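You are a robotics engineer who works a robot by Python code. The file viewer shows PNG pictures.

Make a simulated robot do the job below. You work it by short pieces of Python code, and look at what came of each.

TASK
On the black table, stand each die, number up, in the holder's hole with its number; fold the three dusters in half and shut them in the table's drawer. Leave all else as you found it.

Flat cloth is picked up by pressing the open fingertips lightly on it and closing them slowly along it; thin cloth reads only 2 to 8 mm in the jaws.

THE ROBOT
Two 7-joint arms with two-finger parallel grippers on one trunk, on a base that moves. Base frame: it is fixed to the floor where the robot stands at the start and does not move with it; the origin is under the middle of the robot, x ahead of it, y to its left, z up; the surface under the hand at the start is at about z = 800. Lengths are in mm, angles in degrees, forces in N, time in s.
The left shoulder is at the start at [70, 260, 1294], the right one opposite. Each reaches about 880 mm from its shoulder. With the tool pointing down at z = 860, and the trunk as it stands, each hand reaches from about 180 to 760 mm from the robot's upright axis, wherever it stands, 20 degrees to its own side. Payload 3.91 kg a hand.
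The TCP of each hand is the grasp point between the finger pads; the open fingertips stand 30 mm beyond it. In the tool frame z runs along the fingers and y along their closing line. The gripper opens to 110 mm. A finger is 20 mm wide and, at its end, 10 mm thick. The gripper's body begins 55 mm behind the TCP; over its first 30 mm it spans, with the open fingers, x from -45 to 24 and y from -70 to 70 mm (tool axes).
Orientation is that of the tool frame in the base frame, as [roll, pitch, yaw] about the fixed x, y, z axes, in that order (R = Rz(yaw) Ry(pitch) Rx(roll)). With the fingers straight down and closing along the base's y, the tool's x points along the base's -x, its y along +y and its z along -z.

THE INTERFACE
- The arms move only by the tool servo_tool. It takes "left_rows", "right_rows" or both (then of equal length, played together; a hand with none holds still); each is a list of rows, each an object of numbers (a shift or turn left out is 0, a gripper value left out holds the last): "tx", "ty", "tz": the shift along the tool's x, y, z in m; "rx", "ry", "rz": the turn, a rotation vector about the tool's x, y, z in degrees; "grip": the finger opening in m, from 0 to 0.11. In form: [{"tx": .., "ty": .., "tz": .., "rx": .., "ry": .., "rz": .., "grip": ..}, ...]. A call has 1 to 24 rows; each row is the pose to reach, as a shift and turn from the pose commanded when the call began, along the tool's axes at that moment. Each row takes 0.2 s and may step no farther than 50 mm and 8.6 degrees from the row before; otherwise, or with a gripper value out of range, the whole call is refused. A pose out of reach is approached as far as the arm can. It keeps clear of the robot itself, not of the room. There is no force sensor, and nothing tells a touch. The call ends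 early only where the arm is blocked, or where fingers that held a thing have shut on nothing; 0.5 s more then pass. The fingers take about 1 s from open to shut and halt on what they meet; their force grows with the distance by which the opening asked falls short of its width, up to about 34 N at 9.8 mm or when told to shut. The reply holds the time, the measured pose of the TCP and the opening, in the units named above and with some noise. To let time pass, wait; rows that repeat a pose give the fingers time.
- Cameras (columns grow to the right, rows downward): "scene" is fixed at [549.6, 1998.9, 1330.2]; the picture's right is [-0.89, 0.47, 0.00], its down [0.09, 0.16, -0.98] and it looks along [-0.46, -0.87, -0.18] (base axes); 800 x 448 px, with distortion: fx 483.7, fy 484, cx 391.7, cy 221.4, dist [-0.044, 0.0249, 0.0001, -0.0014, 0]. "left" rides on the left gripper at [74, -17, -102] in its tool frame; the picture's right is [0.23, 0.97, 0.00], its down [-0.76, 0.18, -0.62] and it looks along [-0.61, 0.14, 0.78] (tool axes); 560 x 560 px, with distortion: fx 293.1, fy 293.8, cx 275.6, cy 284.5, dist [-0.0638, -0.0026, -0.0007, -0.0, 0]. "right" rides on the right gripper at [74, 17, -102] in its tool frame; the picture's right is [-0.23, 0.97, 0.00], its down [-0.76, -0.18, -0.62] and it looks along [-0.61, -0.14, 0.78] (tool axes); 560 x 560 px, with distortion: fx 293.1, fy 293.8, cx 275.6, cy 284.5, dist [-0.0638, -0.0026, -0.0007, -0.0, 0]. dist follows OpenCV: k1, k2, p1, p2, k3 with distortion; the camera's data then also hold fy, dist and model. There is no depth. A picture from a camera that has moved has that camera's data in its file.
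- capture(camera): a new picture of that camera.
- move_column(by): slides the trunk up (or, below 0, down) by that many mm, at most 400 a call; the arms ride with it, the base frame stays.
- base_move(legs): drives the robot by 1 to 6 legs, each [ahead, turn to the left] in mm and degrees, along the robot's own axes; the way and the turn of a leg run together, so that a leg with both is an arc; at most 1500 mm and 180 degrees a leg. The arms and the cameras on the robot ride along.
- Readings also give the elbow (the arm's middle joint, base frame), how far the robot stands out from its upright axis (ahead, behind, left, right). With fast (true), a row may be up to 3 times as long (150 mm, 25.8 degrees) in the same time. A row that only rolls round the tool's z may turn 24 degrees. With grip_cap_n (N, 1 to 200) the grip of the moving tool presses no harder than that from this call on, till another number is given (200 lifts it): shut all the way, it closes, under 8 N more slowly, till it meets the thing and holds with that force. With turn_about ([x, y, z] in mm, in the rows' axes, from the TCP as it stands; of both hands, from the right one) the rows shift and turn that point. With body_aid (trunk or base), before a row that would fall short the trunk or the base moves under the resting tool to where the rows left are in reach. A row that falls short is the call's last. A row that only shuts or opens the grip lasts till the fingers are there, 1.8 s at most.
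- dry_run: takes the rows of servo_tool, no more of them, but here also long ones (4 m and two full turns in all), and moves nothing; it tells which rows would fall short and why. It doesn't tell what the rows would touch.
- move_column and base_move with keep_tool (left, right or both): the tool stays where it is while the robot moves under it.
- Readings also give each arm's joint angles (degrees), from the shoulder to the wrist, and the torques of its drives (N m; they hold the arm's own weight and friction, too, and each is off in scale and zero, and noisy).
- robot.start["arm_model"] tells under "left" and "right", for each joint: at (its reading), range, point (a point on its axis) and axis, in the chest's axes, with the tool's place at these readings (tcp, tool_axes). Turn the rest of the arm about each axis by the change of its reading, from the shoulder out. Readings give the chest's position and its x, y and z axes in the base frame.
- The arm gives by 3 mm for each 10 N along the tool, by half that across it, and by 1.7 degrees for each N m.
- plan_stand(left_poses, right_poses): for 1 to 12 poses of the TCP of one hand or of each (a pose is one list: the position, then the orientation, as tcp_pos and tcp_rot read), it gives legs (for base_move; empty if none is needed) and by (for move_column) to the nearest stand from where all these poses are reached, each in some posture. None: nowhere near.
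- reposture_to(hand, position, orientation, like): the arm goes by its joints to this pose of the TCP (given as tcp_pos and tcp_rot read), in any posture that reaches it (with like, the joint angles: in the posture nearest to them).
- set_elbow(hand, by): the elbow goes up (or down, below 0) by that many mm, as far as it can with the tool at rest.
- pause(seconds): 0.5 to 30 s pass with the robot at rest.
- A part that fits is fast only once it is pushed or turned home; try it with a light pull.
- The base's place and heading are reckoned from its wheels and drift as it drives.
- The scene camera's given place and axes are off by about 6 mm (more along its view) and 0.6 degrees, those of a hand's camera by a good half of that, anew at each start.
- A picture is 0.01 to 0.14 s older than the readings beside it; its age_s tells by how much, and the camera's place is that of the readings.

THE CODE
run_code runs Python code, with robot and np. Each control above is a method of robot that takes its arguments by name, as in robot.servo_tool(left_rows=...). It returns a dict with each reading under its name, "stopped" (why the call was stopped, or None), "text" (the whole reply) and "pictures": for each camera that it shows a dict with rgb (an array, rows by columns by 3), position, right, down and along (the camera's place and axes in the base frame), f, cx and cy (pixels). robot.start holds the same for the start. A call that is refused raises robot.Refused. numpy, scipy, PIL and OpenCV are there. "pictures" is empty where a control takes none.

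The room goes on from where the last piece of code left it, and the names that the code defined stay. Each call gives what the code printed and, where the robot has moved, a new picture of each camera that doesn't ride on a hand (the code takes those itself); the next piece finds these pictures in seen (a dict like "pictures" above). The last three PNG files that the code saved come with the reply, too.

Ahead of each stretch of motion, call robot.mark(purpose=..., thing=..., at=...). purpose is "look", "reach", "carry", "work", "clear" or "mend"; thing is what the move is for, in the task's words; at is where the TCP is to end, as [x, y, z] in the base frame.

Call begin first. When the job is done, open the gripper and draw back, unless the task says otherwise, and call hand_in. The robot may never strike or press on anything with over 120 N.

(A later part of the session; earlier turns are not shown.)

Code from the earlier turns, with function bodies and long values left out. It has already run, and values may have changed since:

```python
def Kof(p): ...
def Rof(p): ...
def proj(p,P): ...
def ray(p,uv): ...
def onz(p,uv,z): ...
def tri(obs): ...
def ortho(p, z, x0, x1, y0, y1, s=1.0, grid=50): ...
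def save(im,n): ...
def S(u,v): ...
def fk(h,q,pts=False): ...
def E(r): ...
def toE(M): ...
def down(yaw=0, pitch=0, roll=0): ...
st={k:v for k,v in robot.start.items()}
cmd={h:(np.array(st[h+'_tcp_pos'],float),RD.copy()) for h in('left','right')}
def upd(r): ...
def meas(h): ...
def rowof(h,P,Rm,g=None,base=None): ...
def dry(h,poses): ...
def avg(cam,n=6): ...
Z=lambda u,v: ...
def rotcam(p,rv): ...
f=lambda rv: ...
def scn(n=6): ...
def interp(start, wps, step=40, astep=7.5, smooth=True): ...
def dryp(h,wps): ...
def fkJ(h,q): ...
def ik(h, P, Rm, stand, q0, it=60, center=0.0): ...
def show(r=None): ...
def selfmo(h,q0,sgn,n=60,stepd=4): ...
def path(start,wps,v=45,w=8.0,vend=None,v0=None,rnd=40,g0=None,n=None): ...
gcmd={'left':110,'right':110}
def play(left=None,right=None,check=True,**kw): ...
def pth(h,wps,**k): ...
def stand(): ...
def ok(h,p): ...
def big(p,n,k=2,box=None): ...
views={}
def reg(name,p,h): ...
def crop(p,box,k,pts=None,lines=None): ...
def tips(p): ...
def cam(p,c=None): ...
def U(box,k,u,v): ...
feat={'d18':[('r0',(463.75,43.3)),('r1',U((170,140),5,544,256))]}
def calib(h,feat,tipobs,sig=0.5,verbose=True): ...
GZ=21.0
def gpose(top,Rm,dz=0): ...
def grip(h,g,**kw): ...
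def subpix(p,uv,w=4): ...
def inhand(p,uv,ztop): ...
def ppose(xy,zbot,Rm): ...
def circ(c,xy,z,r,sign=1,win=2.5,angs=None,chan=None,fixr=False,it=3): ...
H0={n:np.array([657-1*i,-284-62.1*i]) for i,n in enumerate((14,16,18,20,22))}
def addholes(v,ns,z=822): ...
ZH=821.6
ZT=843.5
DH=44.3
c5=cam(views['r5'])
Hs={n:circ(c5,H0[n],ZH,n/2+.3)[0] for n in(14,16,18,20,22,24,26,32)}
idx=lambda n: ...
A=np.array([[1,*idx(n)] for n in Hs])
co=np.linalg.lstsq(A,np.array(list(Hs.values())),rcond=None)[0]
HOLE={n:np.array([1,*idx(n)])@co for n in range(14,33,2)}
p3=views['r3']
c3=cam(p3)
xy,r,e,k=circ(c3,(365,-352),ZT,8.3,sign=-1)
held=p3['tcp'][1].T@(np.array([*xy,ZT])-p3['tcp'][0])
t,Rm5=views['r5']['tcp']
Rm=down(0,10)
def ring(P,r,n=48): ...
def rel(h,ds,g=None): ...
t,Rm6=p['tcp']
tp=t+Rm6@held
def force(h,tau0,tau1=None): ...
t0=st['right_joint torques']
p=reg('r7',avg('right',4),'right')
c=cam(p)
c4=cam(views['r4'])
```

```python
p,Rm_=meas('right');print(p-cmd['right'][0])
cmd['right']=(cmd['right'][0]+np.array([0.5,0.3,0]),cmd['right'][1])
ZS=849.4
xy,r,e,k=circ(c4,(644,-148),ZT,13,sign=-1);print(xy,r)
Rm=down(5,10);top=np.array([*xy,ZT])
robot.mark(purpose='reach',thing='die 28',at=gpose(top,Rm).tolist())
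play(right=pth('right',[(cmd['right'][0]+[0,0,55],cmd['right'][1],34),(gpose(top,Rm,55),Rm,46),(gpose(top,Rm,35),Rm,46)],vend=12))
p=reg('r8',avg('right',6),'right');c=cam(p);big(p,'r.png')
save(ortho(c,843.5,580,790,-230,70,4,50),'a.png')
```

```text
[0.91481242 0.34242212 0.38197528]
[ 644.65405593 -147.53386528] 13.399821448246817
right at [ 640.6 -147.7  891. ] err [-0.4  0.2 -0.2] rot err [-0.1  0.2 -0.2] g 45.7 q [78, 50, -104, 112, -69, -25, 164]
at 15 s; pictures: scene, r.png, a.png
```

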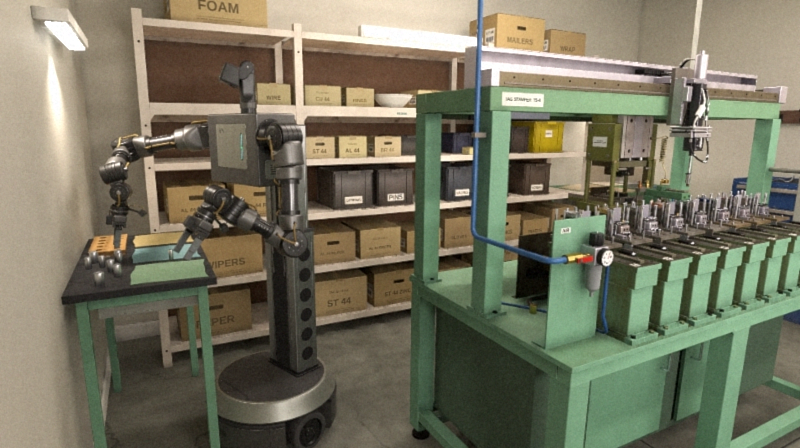

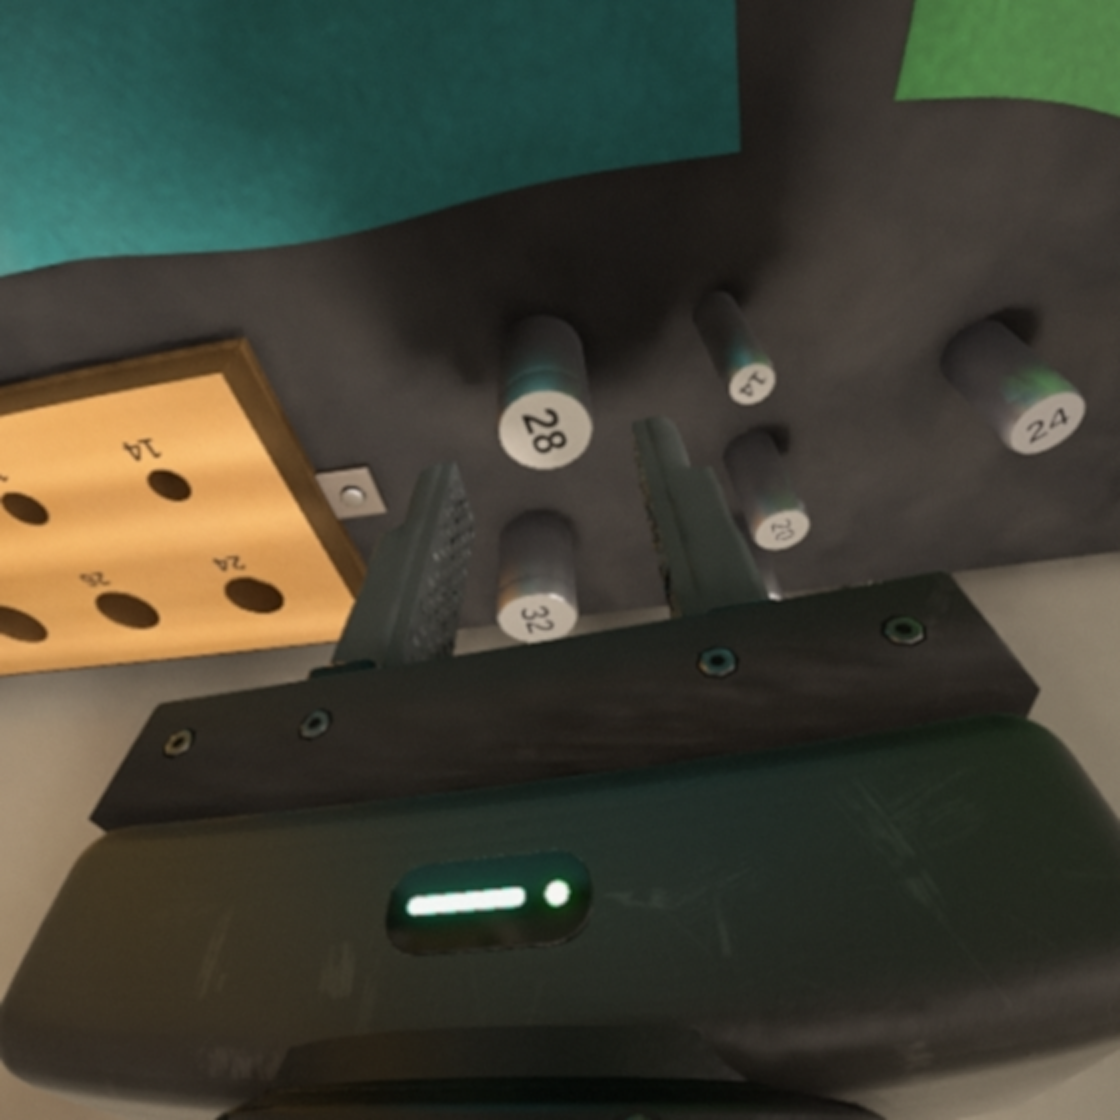

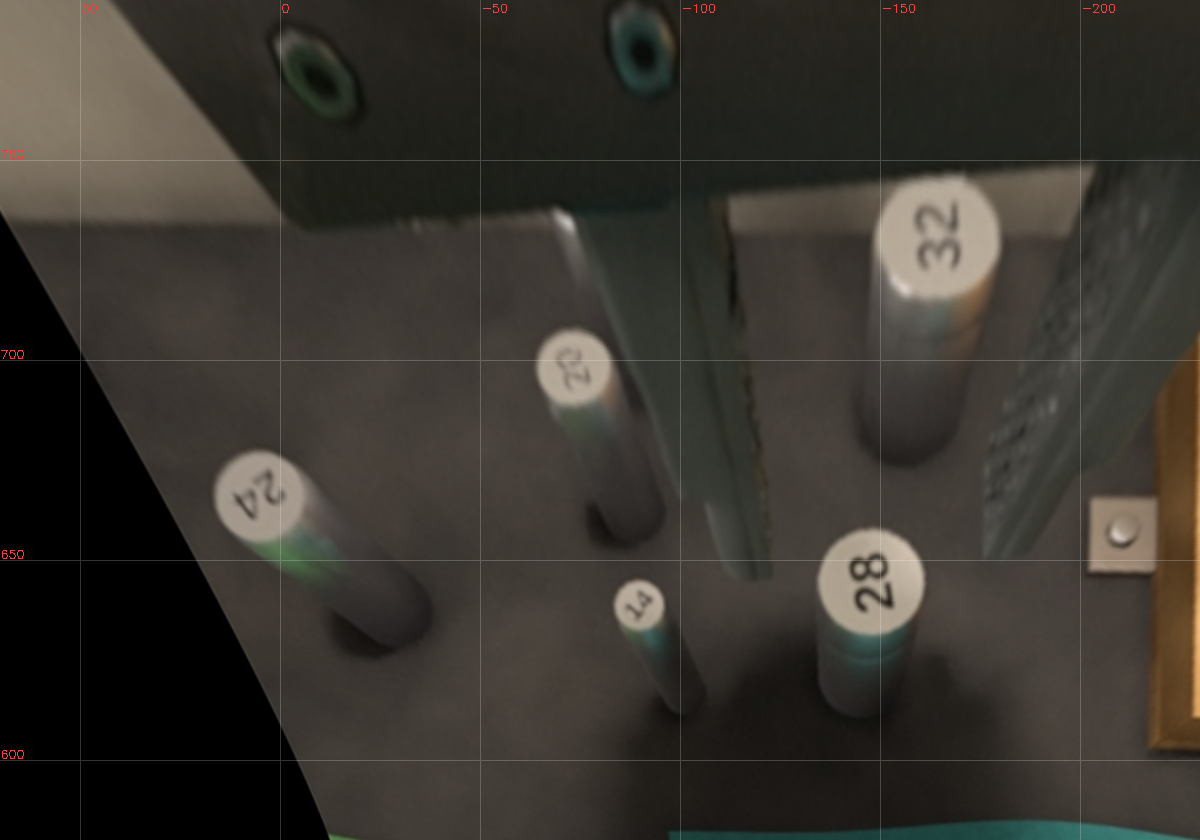

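```python
DICE={28:(644.6,-147.6),14:(638.7,-89.7),20:(698,-73.3),24:(666,5),32:(731,-164)}
def adddie(v,ns):
    c=cam(views[v])
    for n in ns:
        xy,r,e,k=circ(c,DICE[n],ZT,n/2-.75,sign=-1,win=2);print(v,n,xy.round(2),round(2*r,2),round(e,2),k)
        key='d%d'%n;feat[key]=[o for o in feat.get(key,[]) if o[0]!=v]+[(v,tuple(proj(c,[*xy,ZT])[0]))];DICE[n]=xy
adddie('r4',(28,14,20,24));adddie('r8',(28,14,20,24,32))
for n in(28,14,20,24): print(n,tri([(cam(views[v]),uv) for v,uv in feat['d%d'%n]]))
def take(n,Rm):
    """shut on the die the fingers stand round, and measure it in the hand"""
    global held,RG
    grip('right',0)
    p=reg('g%d'%n,avg('right',4),'right');c=cam(p);t,Rg=p['tcp']
    g=t+Rg[:,2]*GZ
    xy,r,e,k=circ(c,g,ZT,n/2-.75,sign=-1,win=3.5);held=Rg.T@(np.array([*xy,ZT])-t);RG=Rg
    print('held',held.round(2),'label d',round(2*r,2),'fit',round(e,2),k,'xy',xy.round(2))
    return c
def over(n,Rm,via=None):
    robot.mark(purpose='carry',thing='die %d'%n,at=ppose(HOLE[n],ZS-DH,Rm).tolist())
    a=cmd['right'][0].copy();b=ppose(HOLE[n],ZH+3,Rm);zt=ppose(HOLE[n],866,Rm)[2]
    play(right=pth('right',[(np.r_[a[:2],zt],cmd['right'][1])]+(via or [])+[(np.r_[b[:2],zt],Rm),(b,Rm)],vend=4,rnd=30))
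    p=reg('o%d'%n,avg('right',5),'right');c=cam(p);t,R6=p['tcp'];tp=t+R6@held
    xy,r,e,k=circ(c,tp,tp[2],n/2-.75,sign=-1,win=2);print('top',tp.round(2),'seen',xy.round(2),round(2*r,2),'hole',HOLE[n].round(2))
    box=(232,165,322,290)
    save(np.hstack([crop(c,box,7),crop(c,box,7,lines=[ring(tp,n/2-.75),ring(tp-[0,0,DH],n/2),ring([*HOLE[n],ZH],n/2+.3)])]),'a.png')
    hh=circ(c,HOLE[n],ZH,n/2+.3,sign=1,win=1.2,angs=np.arange(130,235,5)+np.degrees(np.arctan2(-R6[1,0],-R6[0,0])),fixr=True,it=1);print('rim',hh)
    return tp
top=np.array([*DICE[28],ZT]);Rm=down(5,10)
play(right=pth('right',[(gpose(top,Rm),Rm,46)]))
c=take(28,Rm)
assert 25<st['right_grip_width']<29
tp=over(28,down(0,10))
```

```text
r4 28 [ 644.66 -147.53] 26.81 0.1 72
r4 14 [638.83 -89.65] 12.65 0.09 72
r4 20 [698.18 -73.38] 18.97 0.1 72
r4 24 [666.06   5.13] 22.85 0.1 70
r8 28 [ 644.54 -147.73] 26.46 0.0 72
r8 14 [638.73 -89.72] 12.38 0.01 72
r8 20 [698.14 -73.34] 18.66 0.1 72
r8 24 [665.93   5.16] 22.49 0.09 72
r8 32 [ 730.76 -164.36] 30.9 0.17 72
28 (array([ 644.31695884, -147.7044179 ,  843.88756231]), [0.0467928312865243, 0.07055638835041442])
14 (array([638.66702156, -89.7688841 , 843.65696219]), [0.04300614118885962, 0.06848903530760245])
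20 (array([698.29846168, -73.27966185, 843.37209729]), [0.011211302461059548, 0.016532292615365367])
24 (array([666.37492864,   5.63632649, 843.0522973 ]), [0.05472381703569073, 0.08707617334781334])
right at [ 641.1 -147.5  856.4] err [0.2 0.5 0.2] rot err [-0.   0.2 -0.1] g 45.7 q [74, 49, -104, 108, -64, -27, 160]
grip 27.0 None
held [-1.36 -0.29 13.22] label d 26.37 fit 0.09 72 xy [ 644.6  -147.78]
right at [ 713.4 -409.3  882.3] err [-0.1  0.   0.6] rot err [-0.   0.1  0.2] g 27.0 q [76, 75, -105, 86, -54, -7, 120]
top [ 717.01 -409.58  869.51] seen [ 716.95 -409.56] 26.29 hole [ 717.12 -409.61]
rim (array([ 717.2682671 , -409.42676566]), 14.3, 0.0820432752782505, 21)
at 20 s; pictures: scene, a.png
```

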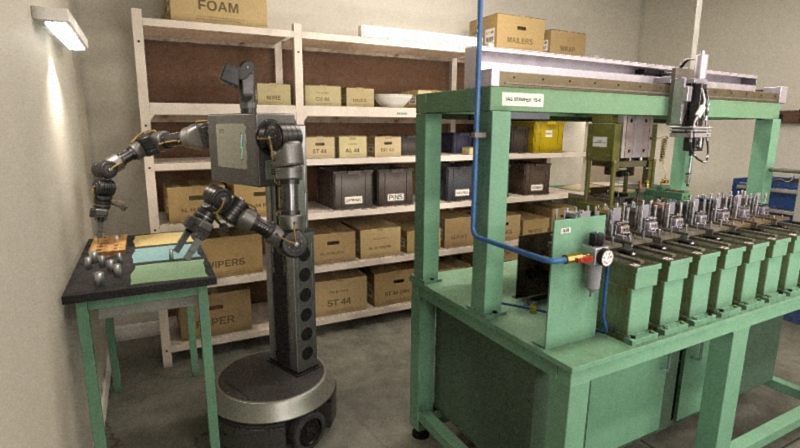

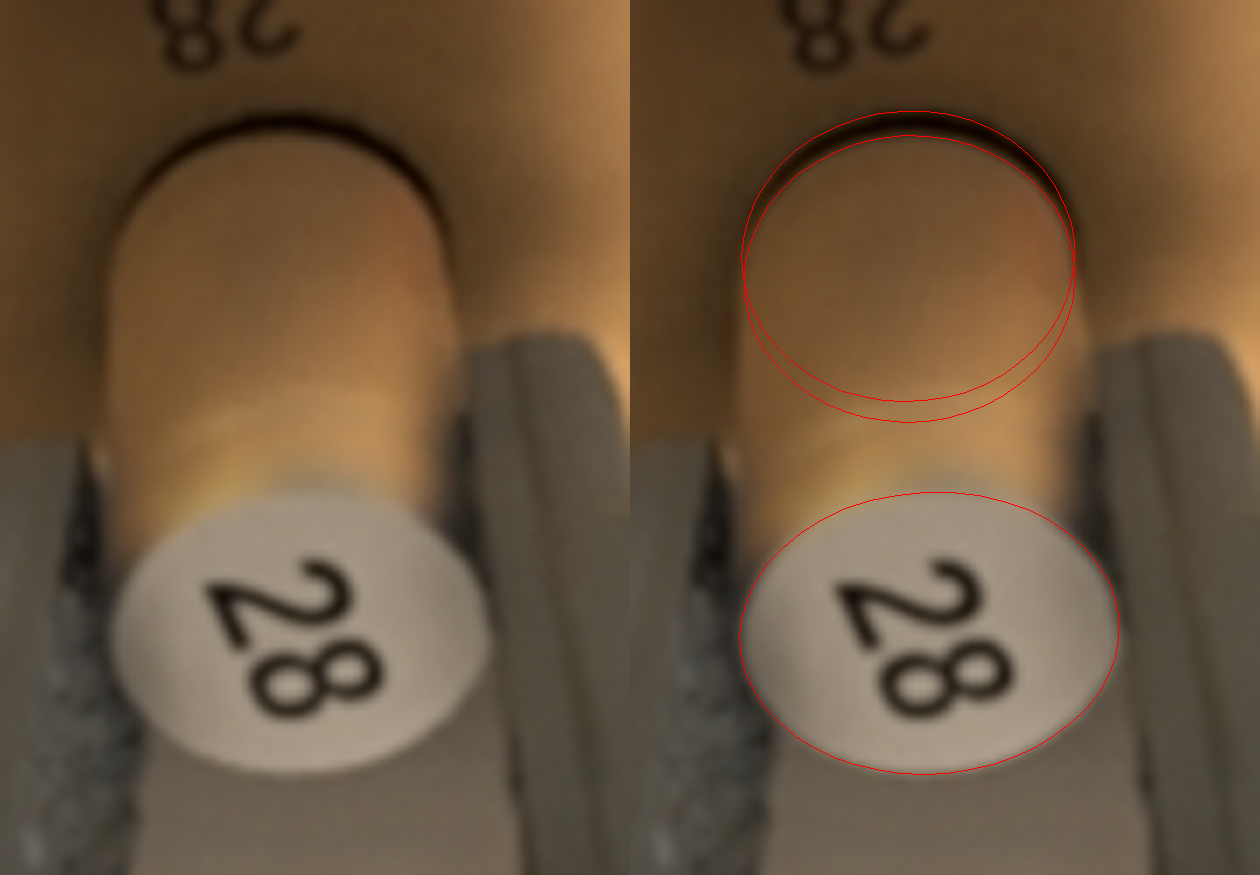

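```python
def insert(n,tp,dxy=None):
    d=(HOLE[n]-tp[:2]) if dxy is None else np.array(dxy);dz=ZS-0.3-tp[2];t0=st['right_joint torques']
    play(right=rel('right',[(*d,dz*f) for f in(0.08,0.28,0.6,0.87,1.0)]))
    t,Rm=meas('right');tp=t+Rm@held;F=force('right',t0);print('F',F,'top',tp.round(2))
    assert tp[2]<ZS+1.2,'not home'
    robot.mark(purpose='clear',thing='die %d'%n,at=(cmd['right'][0]+[0,0,45]).tolist())
    grip('right',n+13)
    p=reg('i%d'%n,avg('right',3),'right');c=cam(p)
    print('seated',circ(c,HOLE[n],ZS,n/2-.75,sign=-1,win=3.5),HOLE[n].round(2));return p
def goto(n,Rm,xy=None,hover=0,via=None,op=16):
    top=np.array([*(DICE[n] if xy is None else xy),ZT])
    robot.mark(purpose='reach',thing='die %s'%n,at=gpose(top,Rm).tolist())
    a=cmd['right'][0];g=(n if isinstance(n,int) else 32)+op
    play(right=pth('right',[(np.r_[a[:2],908],cmd['right'][1],gcmd['right'])]+(via or [])+[(gpose(top,Rm,50),Rm,g),(gpose(top,Rm,hover),Rm,g)],rnd=30,vend=6 if not hover else 12))
p=insert(28,tp)
Rm=down(5,10);goto(32,Rm)
c=take(32,Rm);assert 29<st['right_grip_width']<33
big(views['g32'],'r.png')
tp=over(32,down(-5,10))
```

```text
right at [ 713.2 -409.   862.4] err [-0.4  0.3  1.1] rot err [-0.   0.1  0.2] g 27.0 q [74, 73, -105, 84, -50, -6, 120]
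F [0.5 0.4 2.5] top [ 716.81 -409.28  849.61]
grip 41.0 None
seated (array([ 717.02679024, -409.29792302]), np.float64(13.204179527301118), 0.009410472163044581, 54) [ 717.12 -409.61]
right at [ 726.9 -163.8  856.5] err [-0.2  0.9  0.3] rot err [-0.   0.1 -0.2] g 48.2 q [76, 48, -103, 89, -60, -17, 144]
grip 31.3 None
held [-1.02 -0.27 13.27] label d 30.39 fit 0.1 72 xy [ 730.4  -164.07]
right at [ 711.1 -533.3  882.2] err [-0.7  0.   0.4] rot err [-0.1  0.  -0.2] g 31.3 q [72, 79, -103, 68, -50, 5, 108]
top [ 714.37 -533.89  869.31] seen [ 714.4  -533.92] 30.26 hole [ 715.1  -533.89]
rim (array([ 714.99403421, -533.74639997]), 16.3, 0.052879053789991914, 18)
at 29 s; pictures: scene, r.png, a.png
```

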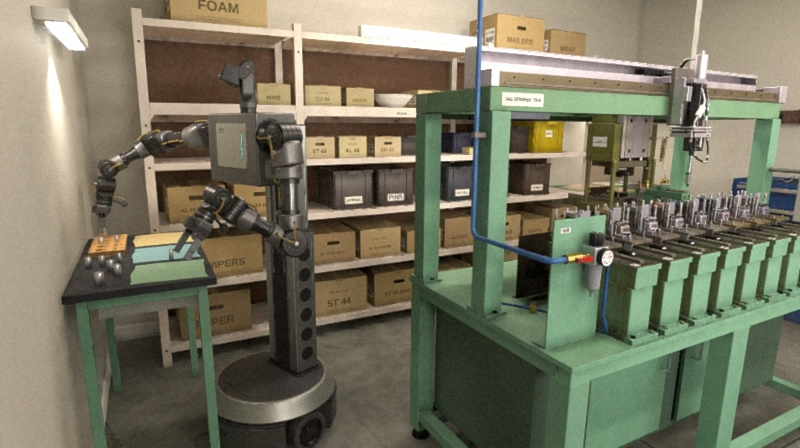

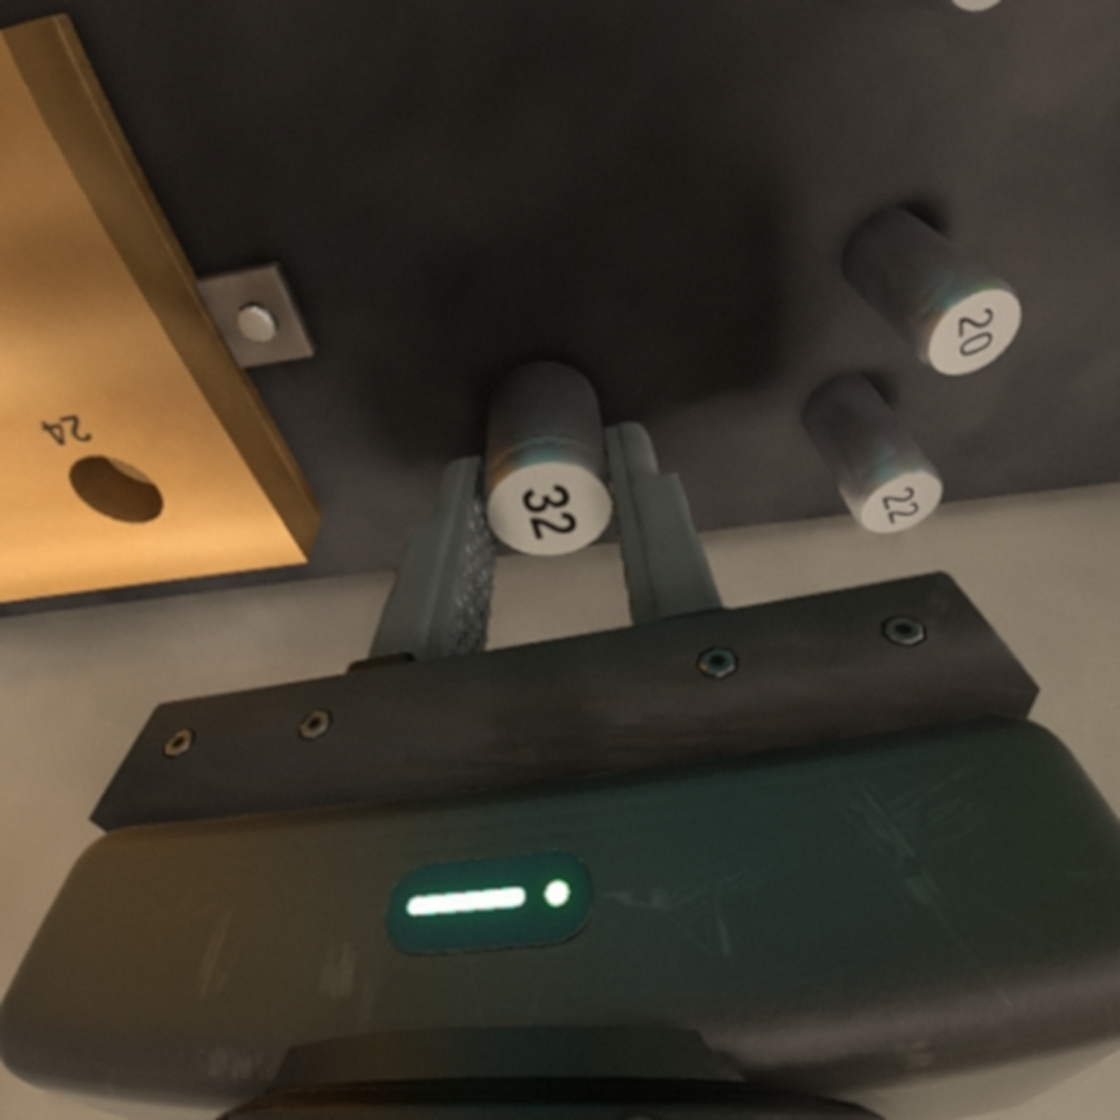

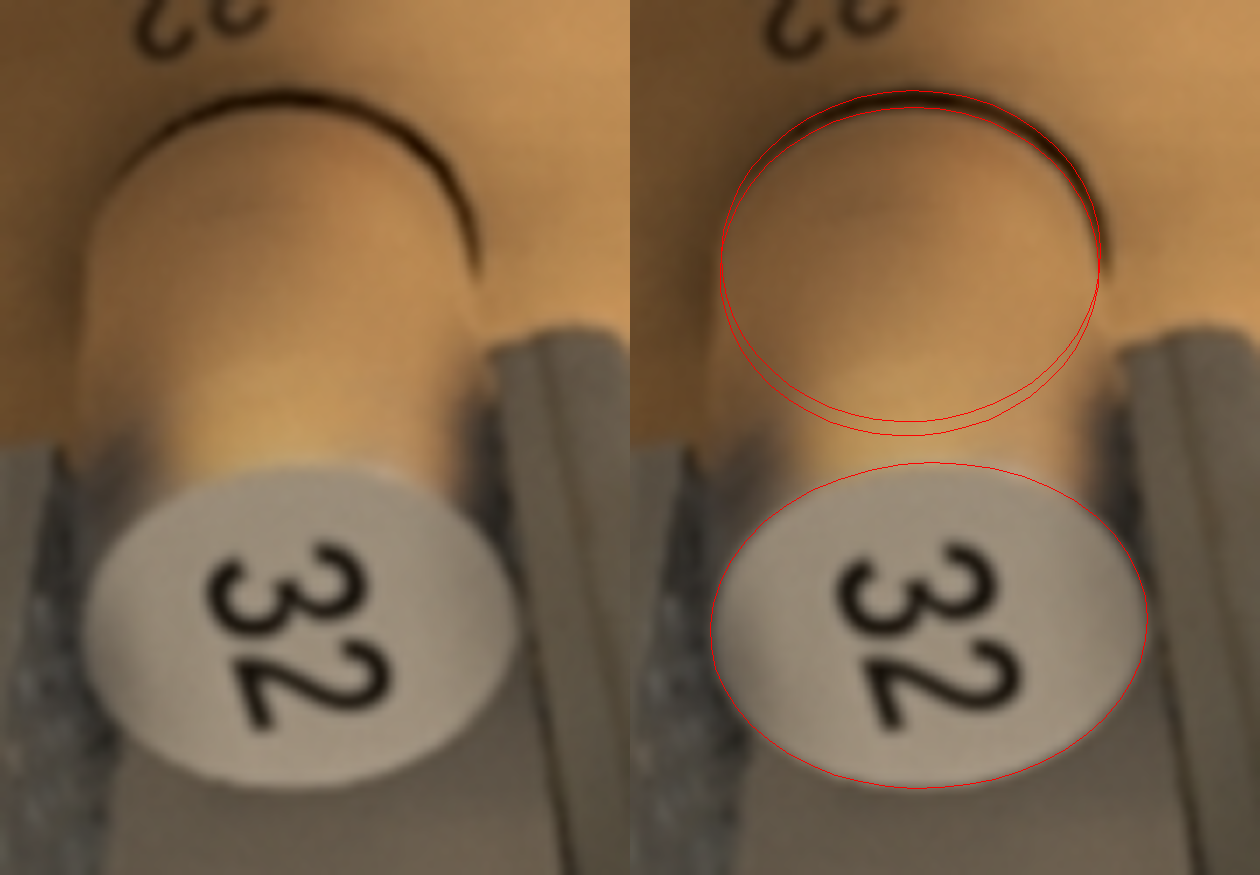

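```python
DICE[22]=onz(cam(views['g32']),(449.5,250),ZT)[0][:2];adddie('g32',(20,22))
p=insert(32,tp)
Rm=down(20,10);goto(14,Rm)
c=take(14,Rm);assert 11<st['right_grip_width']<15
big(views['g14'],'r.png')
tp=over(14,down(5,10))
```

```text
g32 20 [697.86 -72.93] 18.3 0.0 72
g32 22 [743.78 -75.16] 20.33 0.09 72
right at [ 712.3 -532.7  862.5] err [-0.2  0.6  0.9] rot err [-0.1  0.  -0.2] g 31.3 q [72, 77, -108, 66, -46, 6, 109]
F [-1.3  1.2  2.8] top [ 715.57 -533.29  849.61]
grip 45.4 None
seated (array([ 715.72280009, -533.58320202]), np.float64(15.218105440243056), 0.09583939958722176, 59) [ 715.1  -533.89]
right at [634.5 -89.8 856.3] err [-0.8  1.2  0.1] rot err [-0.1 -0.   0.1] g 29.2 q [75, 42, -105, 106, -64, -26, 150]
grip 13.0 None
held [-1.56 -0.37 14.09] label d 12.3 fit 0.1 72 xy [638.57 -89.21]
right at [ 653.  -284.2  883.3] err [-0.1 -0.2  0.8] rot err [0.1 0.  0.2] g 13.0 q [77, 69, -106, 108, -58, -20, 140]
top [ 656.99 -284.18  869.7 ] seen [ 657.   -284.19] 12.27 hole [ 657.13 -284.06]
rim (array([ 657.23212227, -284.13595979]), 7.3, 0.03838568319507729, 21)
at 38 s; pictures: scene, r.png, a.png
```

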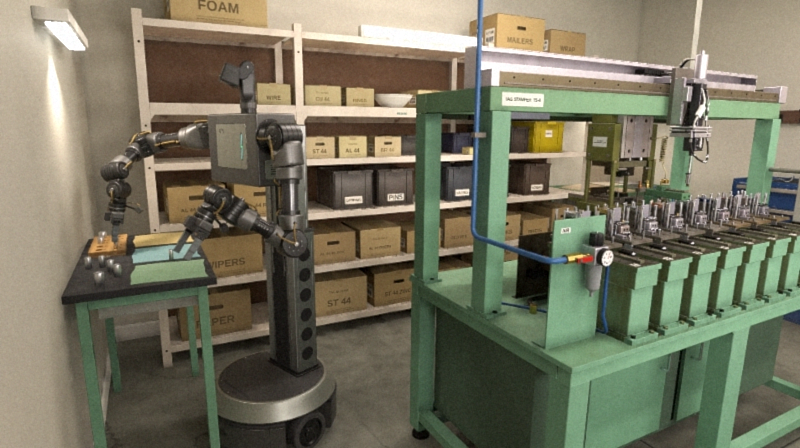

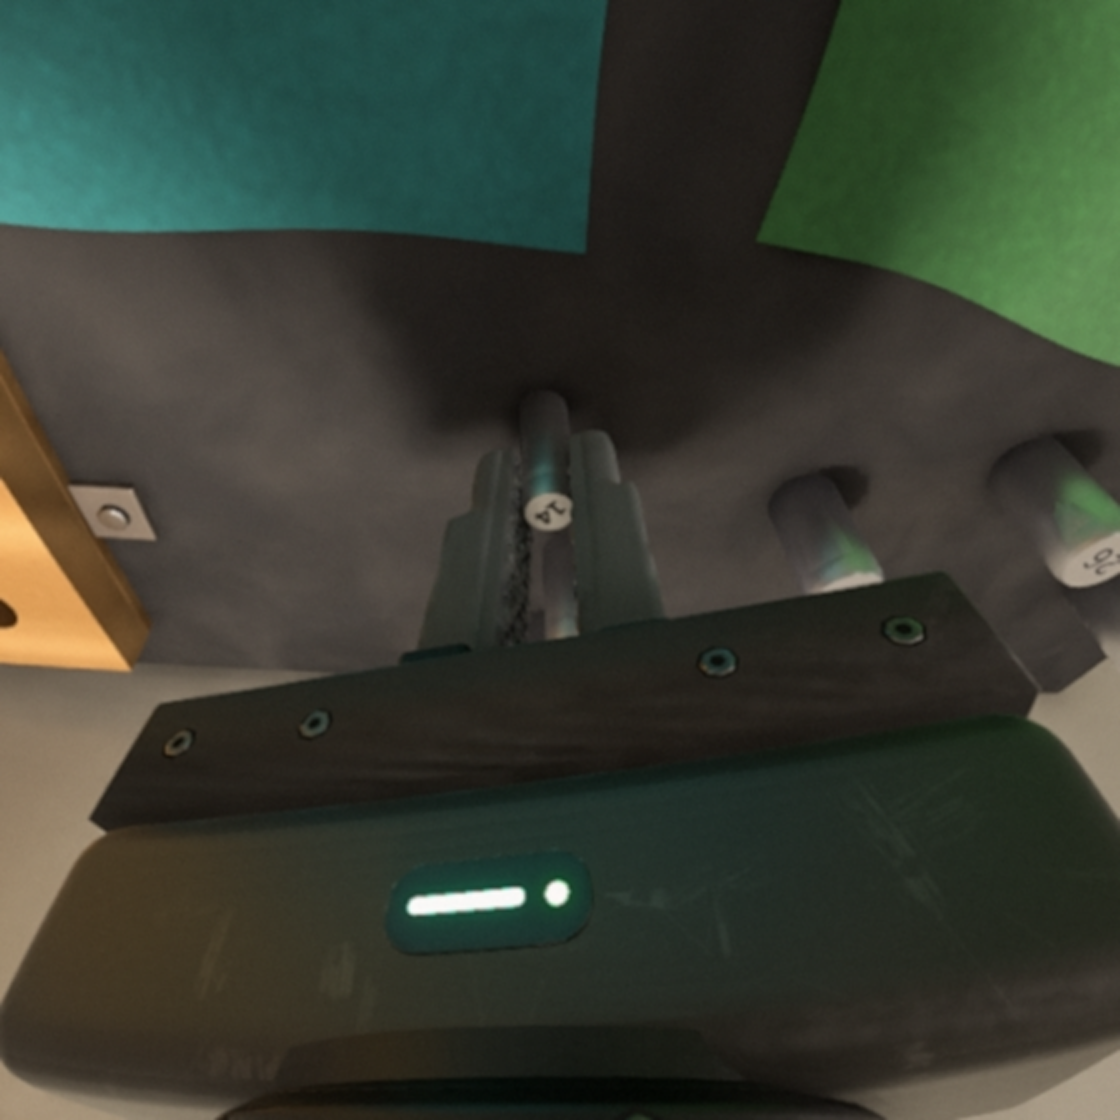

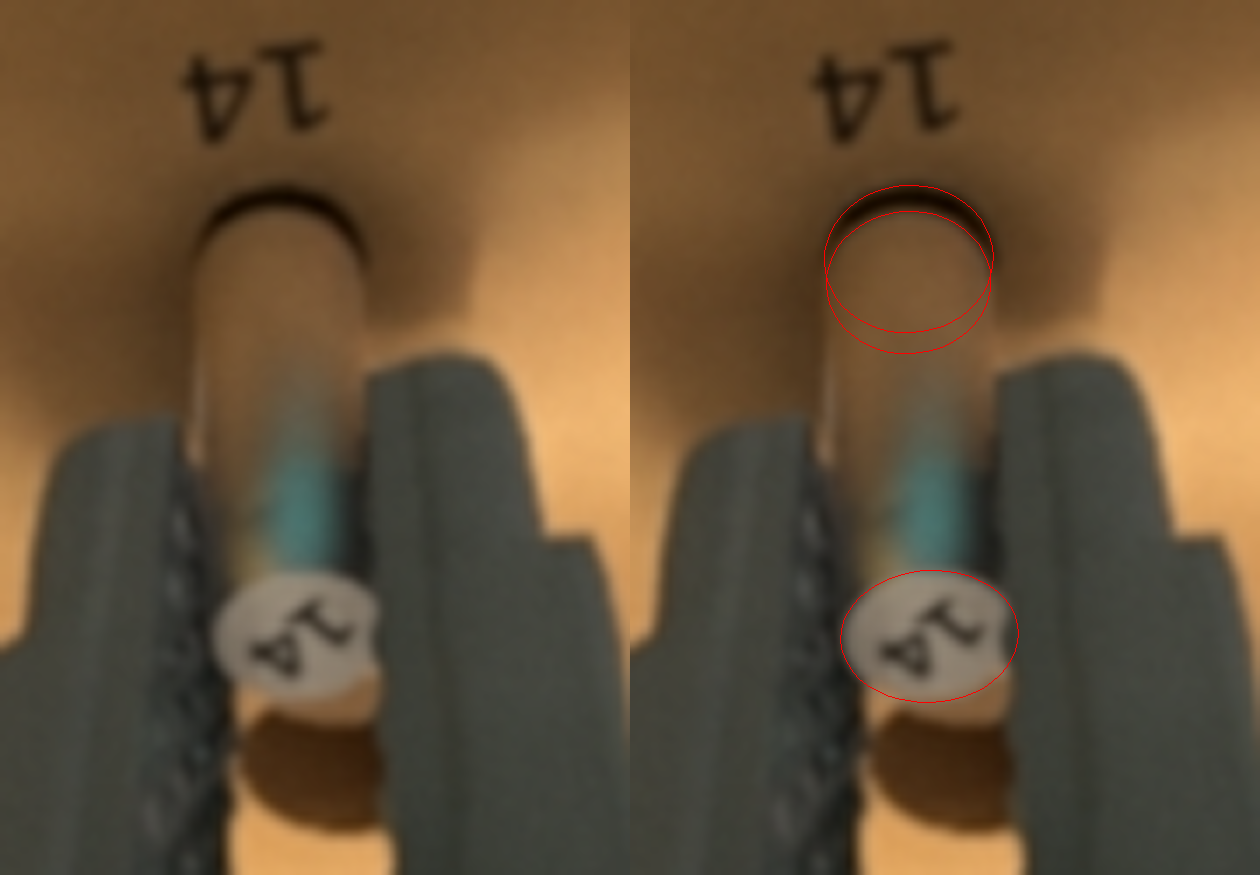

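```python
DICE[26]=onz(cam(views['g14']),(550,281),ZT)[0][:2];print(DICE[26])
p=insert(14,tp)
Rm=down(12,10);goto(20,Rm)
c=take(20,Rm);assert 17<st['right_grip_width']<21
big(views['g20'],'r.png')
tp=over(20,down(-5,10))
```

```text
[644.06059683  81.78547302]
right at [ 653.2 -283.5  863.1] err [-0.1  0.4  1.2] rot err [0.1 0.  0.2] g 13.0 q [74, 68, -106, 106, -55, -21, 138]
F [-1.1  0.4  6.6] top [ 657.19 -283.48  849.5 ]
grip 26.6 None
seated (array([ 657.04385262, -283.48366383]), np.float64(5.9353192176254534), 0.10014351523223919, 43) [ 657.13 -284.06]
right at [693.9 -73.3 855.7] err [-0.4  0.4 -0.5] rot err [-0.1  0.1  0.1] g 35.6 q [76, 38, -104, 92, -63, -20, 150]
grip 19.1 None
held [-1.8  -0.31 12.5 ] label d 18.42 fit 0.1 72 xy [697.9 -72.8]
right at [ 649.8 -470.1  880.6] err [-0.4 -0.3 -0.3] rot err [-0.3  0.1  0.1] g 19.1 q [73, 86, -104, 93, -50, -8, 120]
top [ 653.67 -470.8   868.6 ] seen [ 653.58 -470.78] 18.31 hole [ 654.1  -470.49]
rim (array([ 653.85588867, -470.762042  ]), 10.3, 0.046757211491941675, 18)
at 46 s; pictures: scene, r.png, a.png
```

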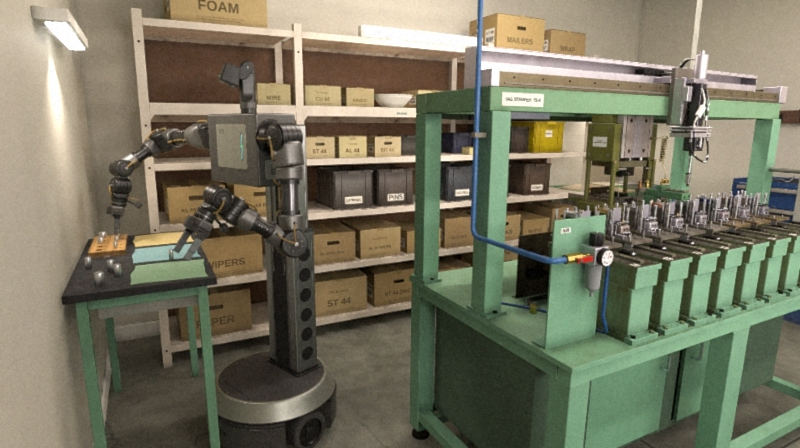

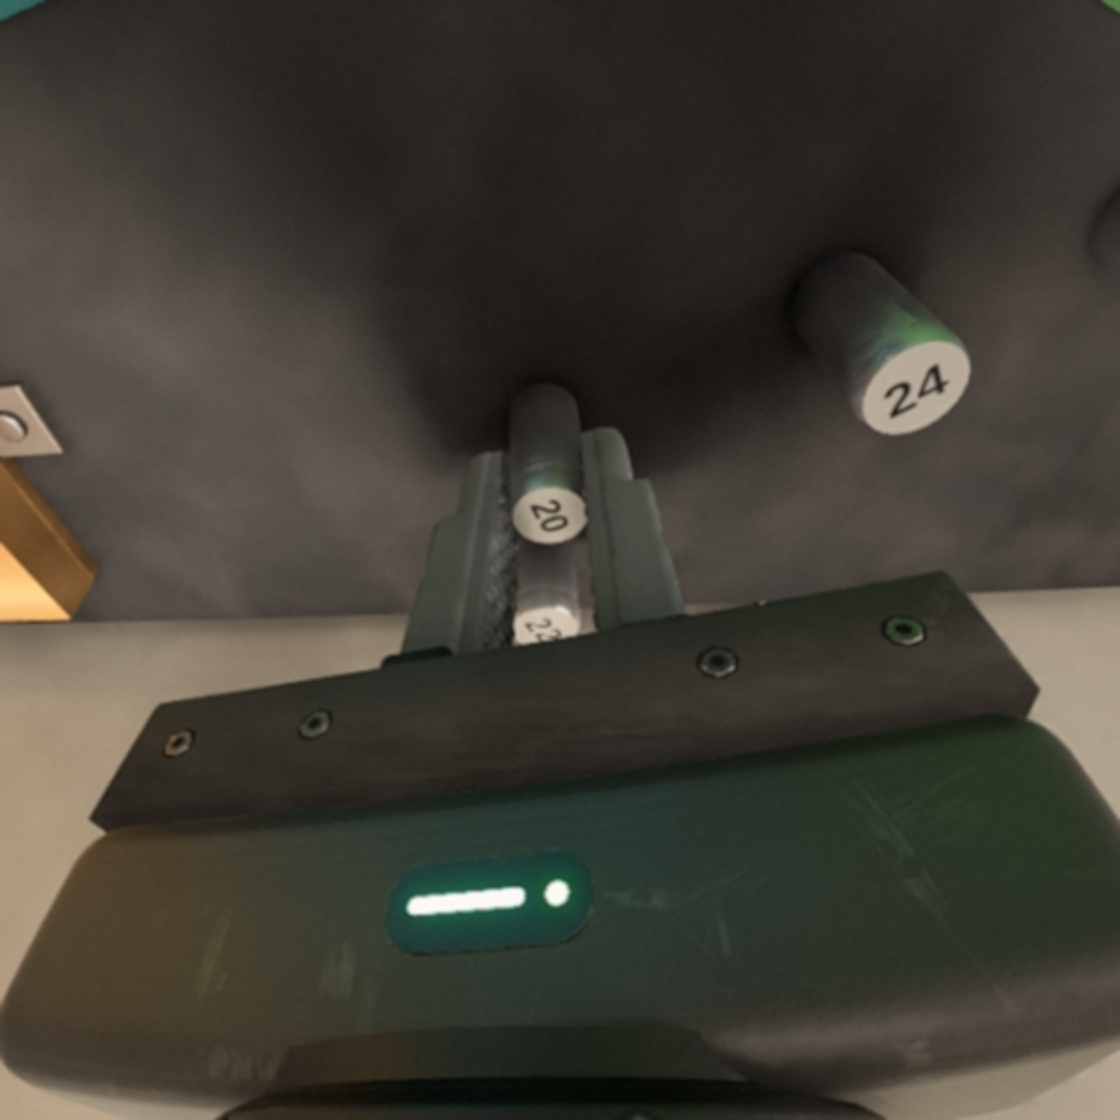

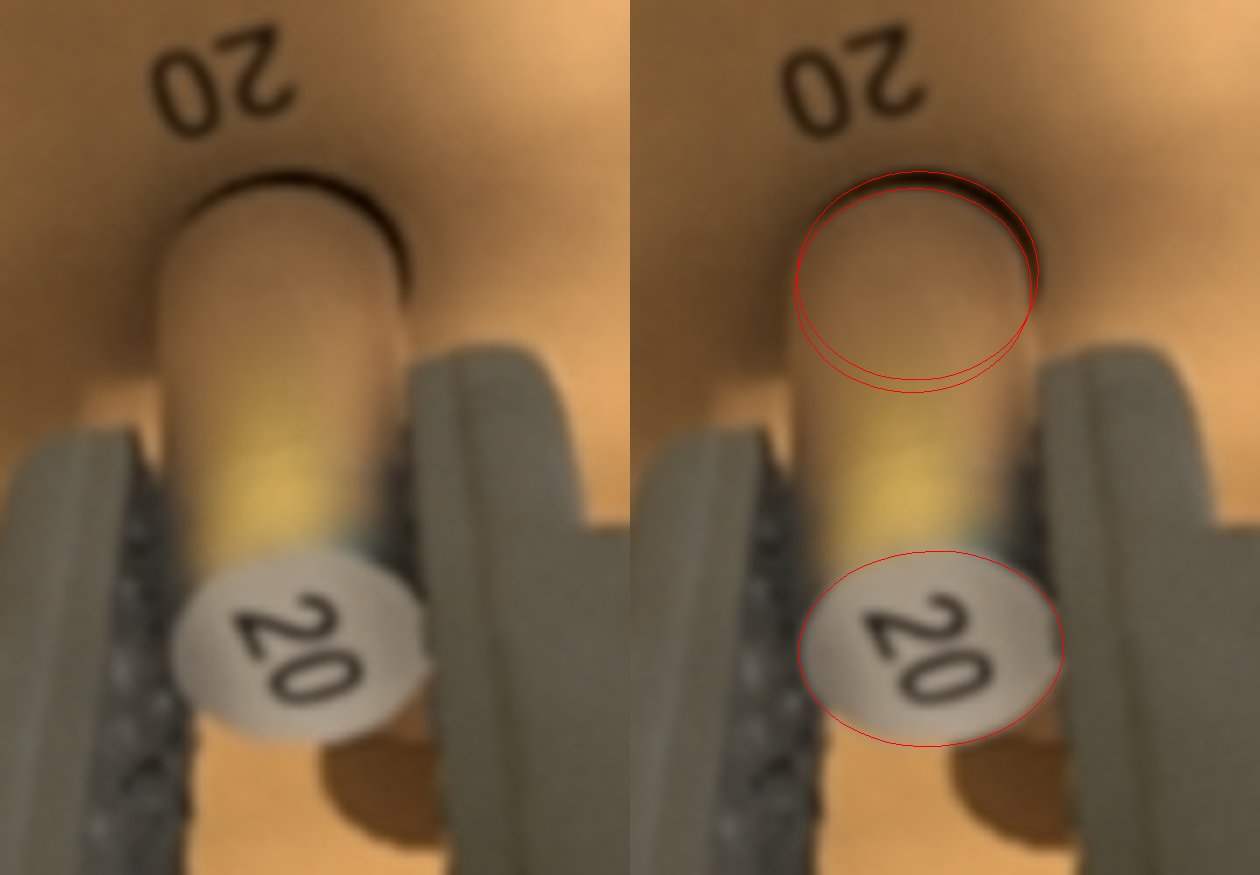

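```python
p=insert(20,tp,(0.35,0.1))
Rm=down(4,17);goto(22,Rm)
c=take(22,Rm);assert 19<st['right_grip_width']<23
big(views['g22'],'r.png')
tp=over(22,down(-8,17))
```

```text
right at [ 650.1 -469.5  861.5] err [-0.4  0.2  0.1] rot err [-0.3  0.   0.1] g 19.1 q [70, 84, -106, 91, -46, -8, 120]
F [-0.4  1.1  1.7] top [ 653.99 -470.2   849.51]
grip 33.1 None
seated (array([ 653.97568995, -470.4741696 ]), np.float64(9.101007079997117), 0.10683368360896672, 65) [ 654.1  -470.49]
right at [737.4 -75.3 855.6] err [-0.3  0.3  0. ] rot err [ 0.1  0.  -0.1] g 36.0 q [76, 37, -104, 87, -59, -25, 154]
grip 21.2 None
held [-3.17 -0.44 13.62] label d 20.33 fit 0.1 72 xy [744.53 -75.24]
right at [ 645.  -531.6  881.1] err [-1.2 -0.4  0.1] rot err [-0.3 -0.2 -0.2] g 20.9 q [68, 92, -106, 90, -37, -8, 116]
top [ 651.91 -533.1   869.03] seen [ 651.85 -533.03] 20.45 hole [ 653.08 -532.63]
rim (array([ 652.9534532 , -532.95780244]), 11.3, 0.05841900885708462, 16)
at 56 s; pictures: scene, r.png, a.png
```

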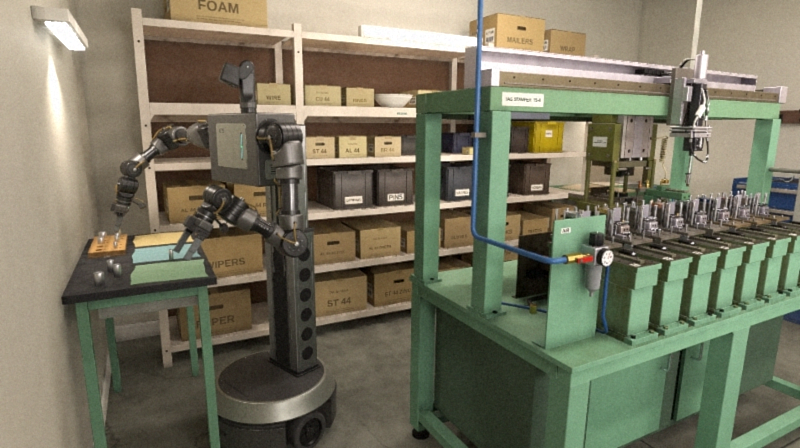

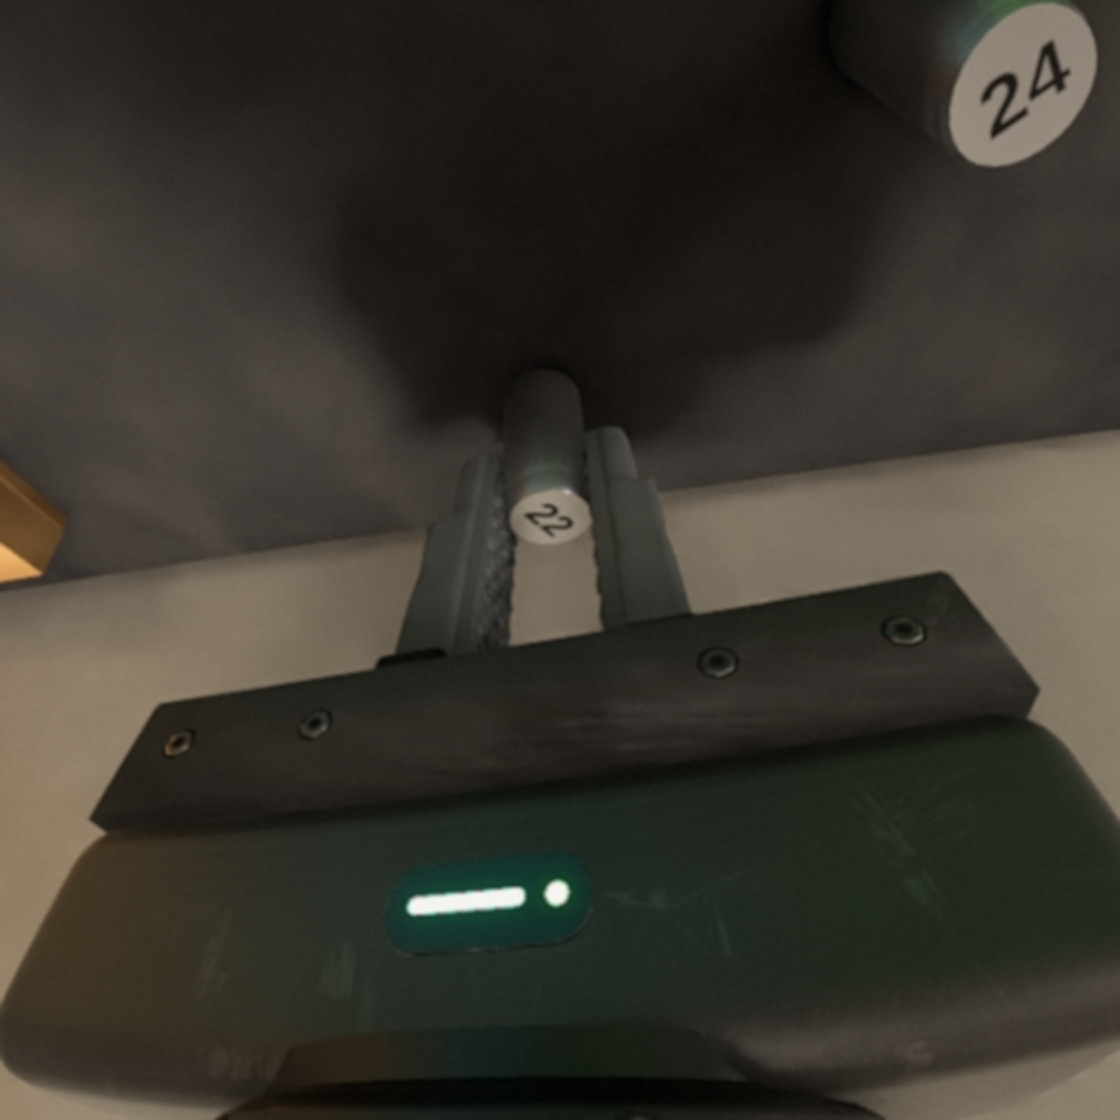

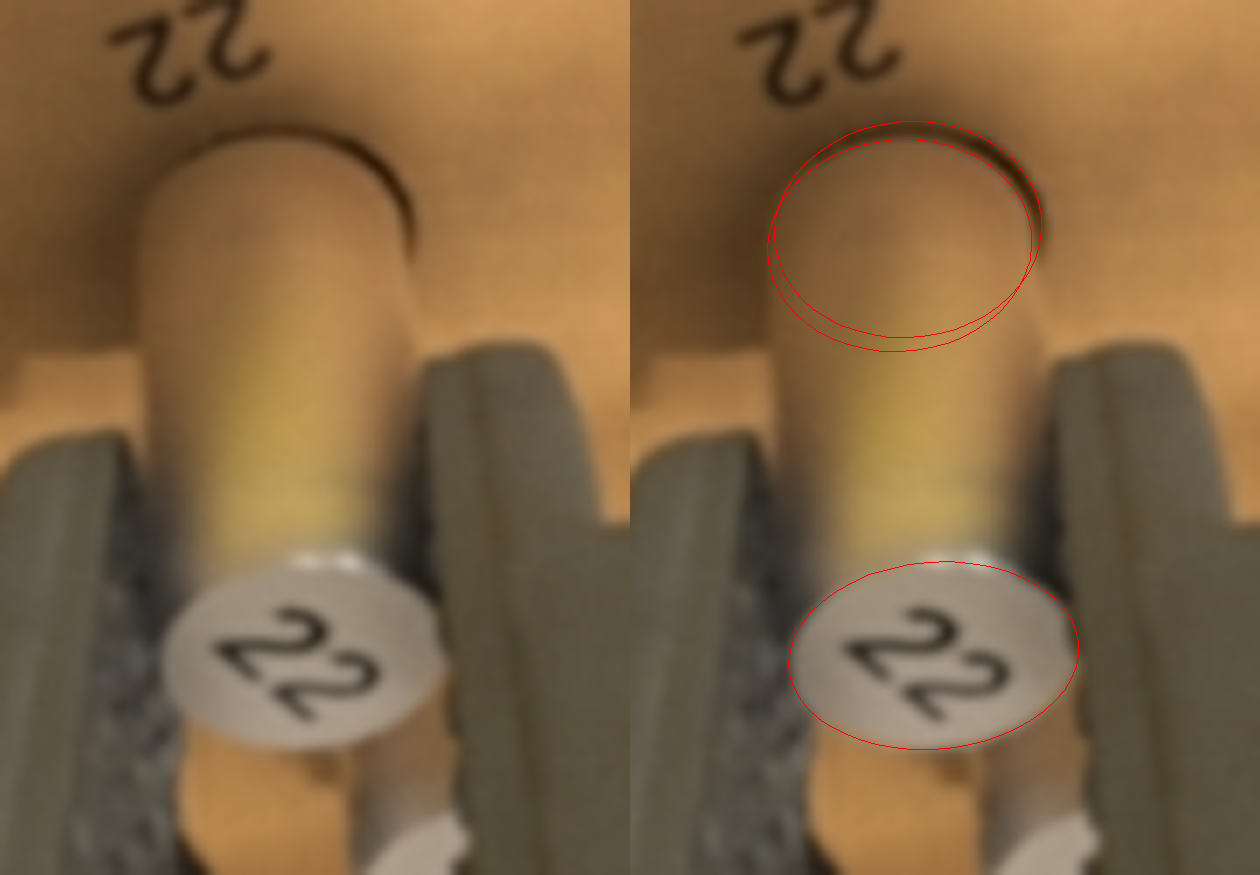

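```python
p=insert(22,tp,(1.15,0.2))
adddie('g20',(24,))
Rm=down(25,10);goto(24,Rm)
c=take(24,Rm);assert 21<st['right_grip_width']<25
big(views['g24'],'r.png')
tp=over(24,down(5,10))
```

```text
right at [ 646.8 -530.9  861.5] err [-0.5  0.1  0.4] rot err [-0.3 -0.2 -0.2] g 20.9 q [66, 90, -108, 88, -33, -7, 116]
F [-0.5  1.2  2.9] top [ 653.71 -532.4   849.43]
grip 34.9 None
seated (array([ 653.69201285, -532.29792943]), np.float64(10.220930671290239), 0.10251127725693898, 66) [ 653.08 -532.63]
g20 24 [665.58   5.32] 22.34 0.0 72
right at [661.6   4.6 856.1] err [-0.7  0.8 -0.1] rot err [-0.3 -0.1  0.1] g 38.2 q [74, 29, -100, 92, -67, -23, 146]
grip 23.0 None
held [-1.8  -0.32 12.91] label d 22.39 fit 0.0 72 xy [665.6    5.75]
right at [ 714.5 -285.1  880.8] err [-0.6  0.3 -0.5] rot err [-0.1 -0.2 -0.2] g 23.0 q [75, 64, -101, 94, -59, -15, 132]
top [ 718.58 -285.1   868.41] seen [ 718.53 -285.08] 22.29 hole [ 719.14 -285.32]
rim (array([ 718.88126693, -285.28753326]), 12.3, 0.05605129143157761, 19)
at 65 s; pictures: scene, r.png, a.png
```

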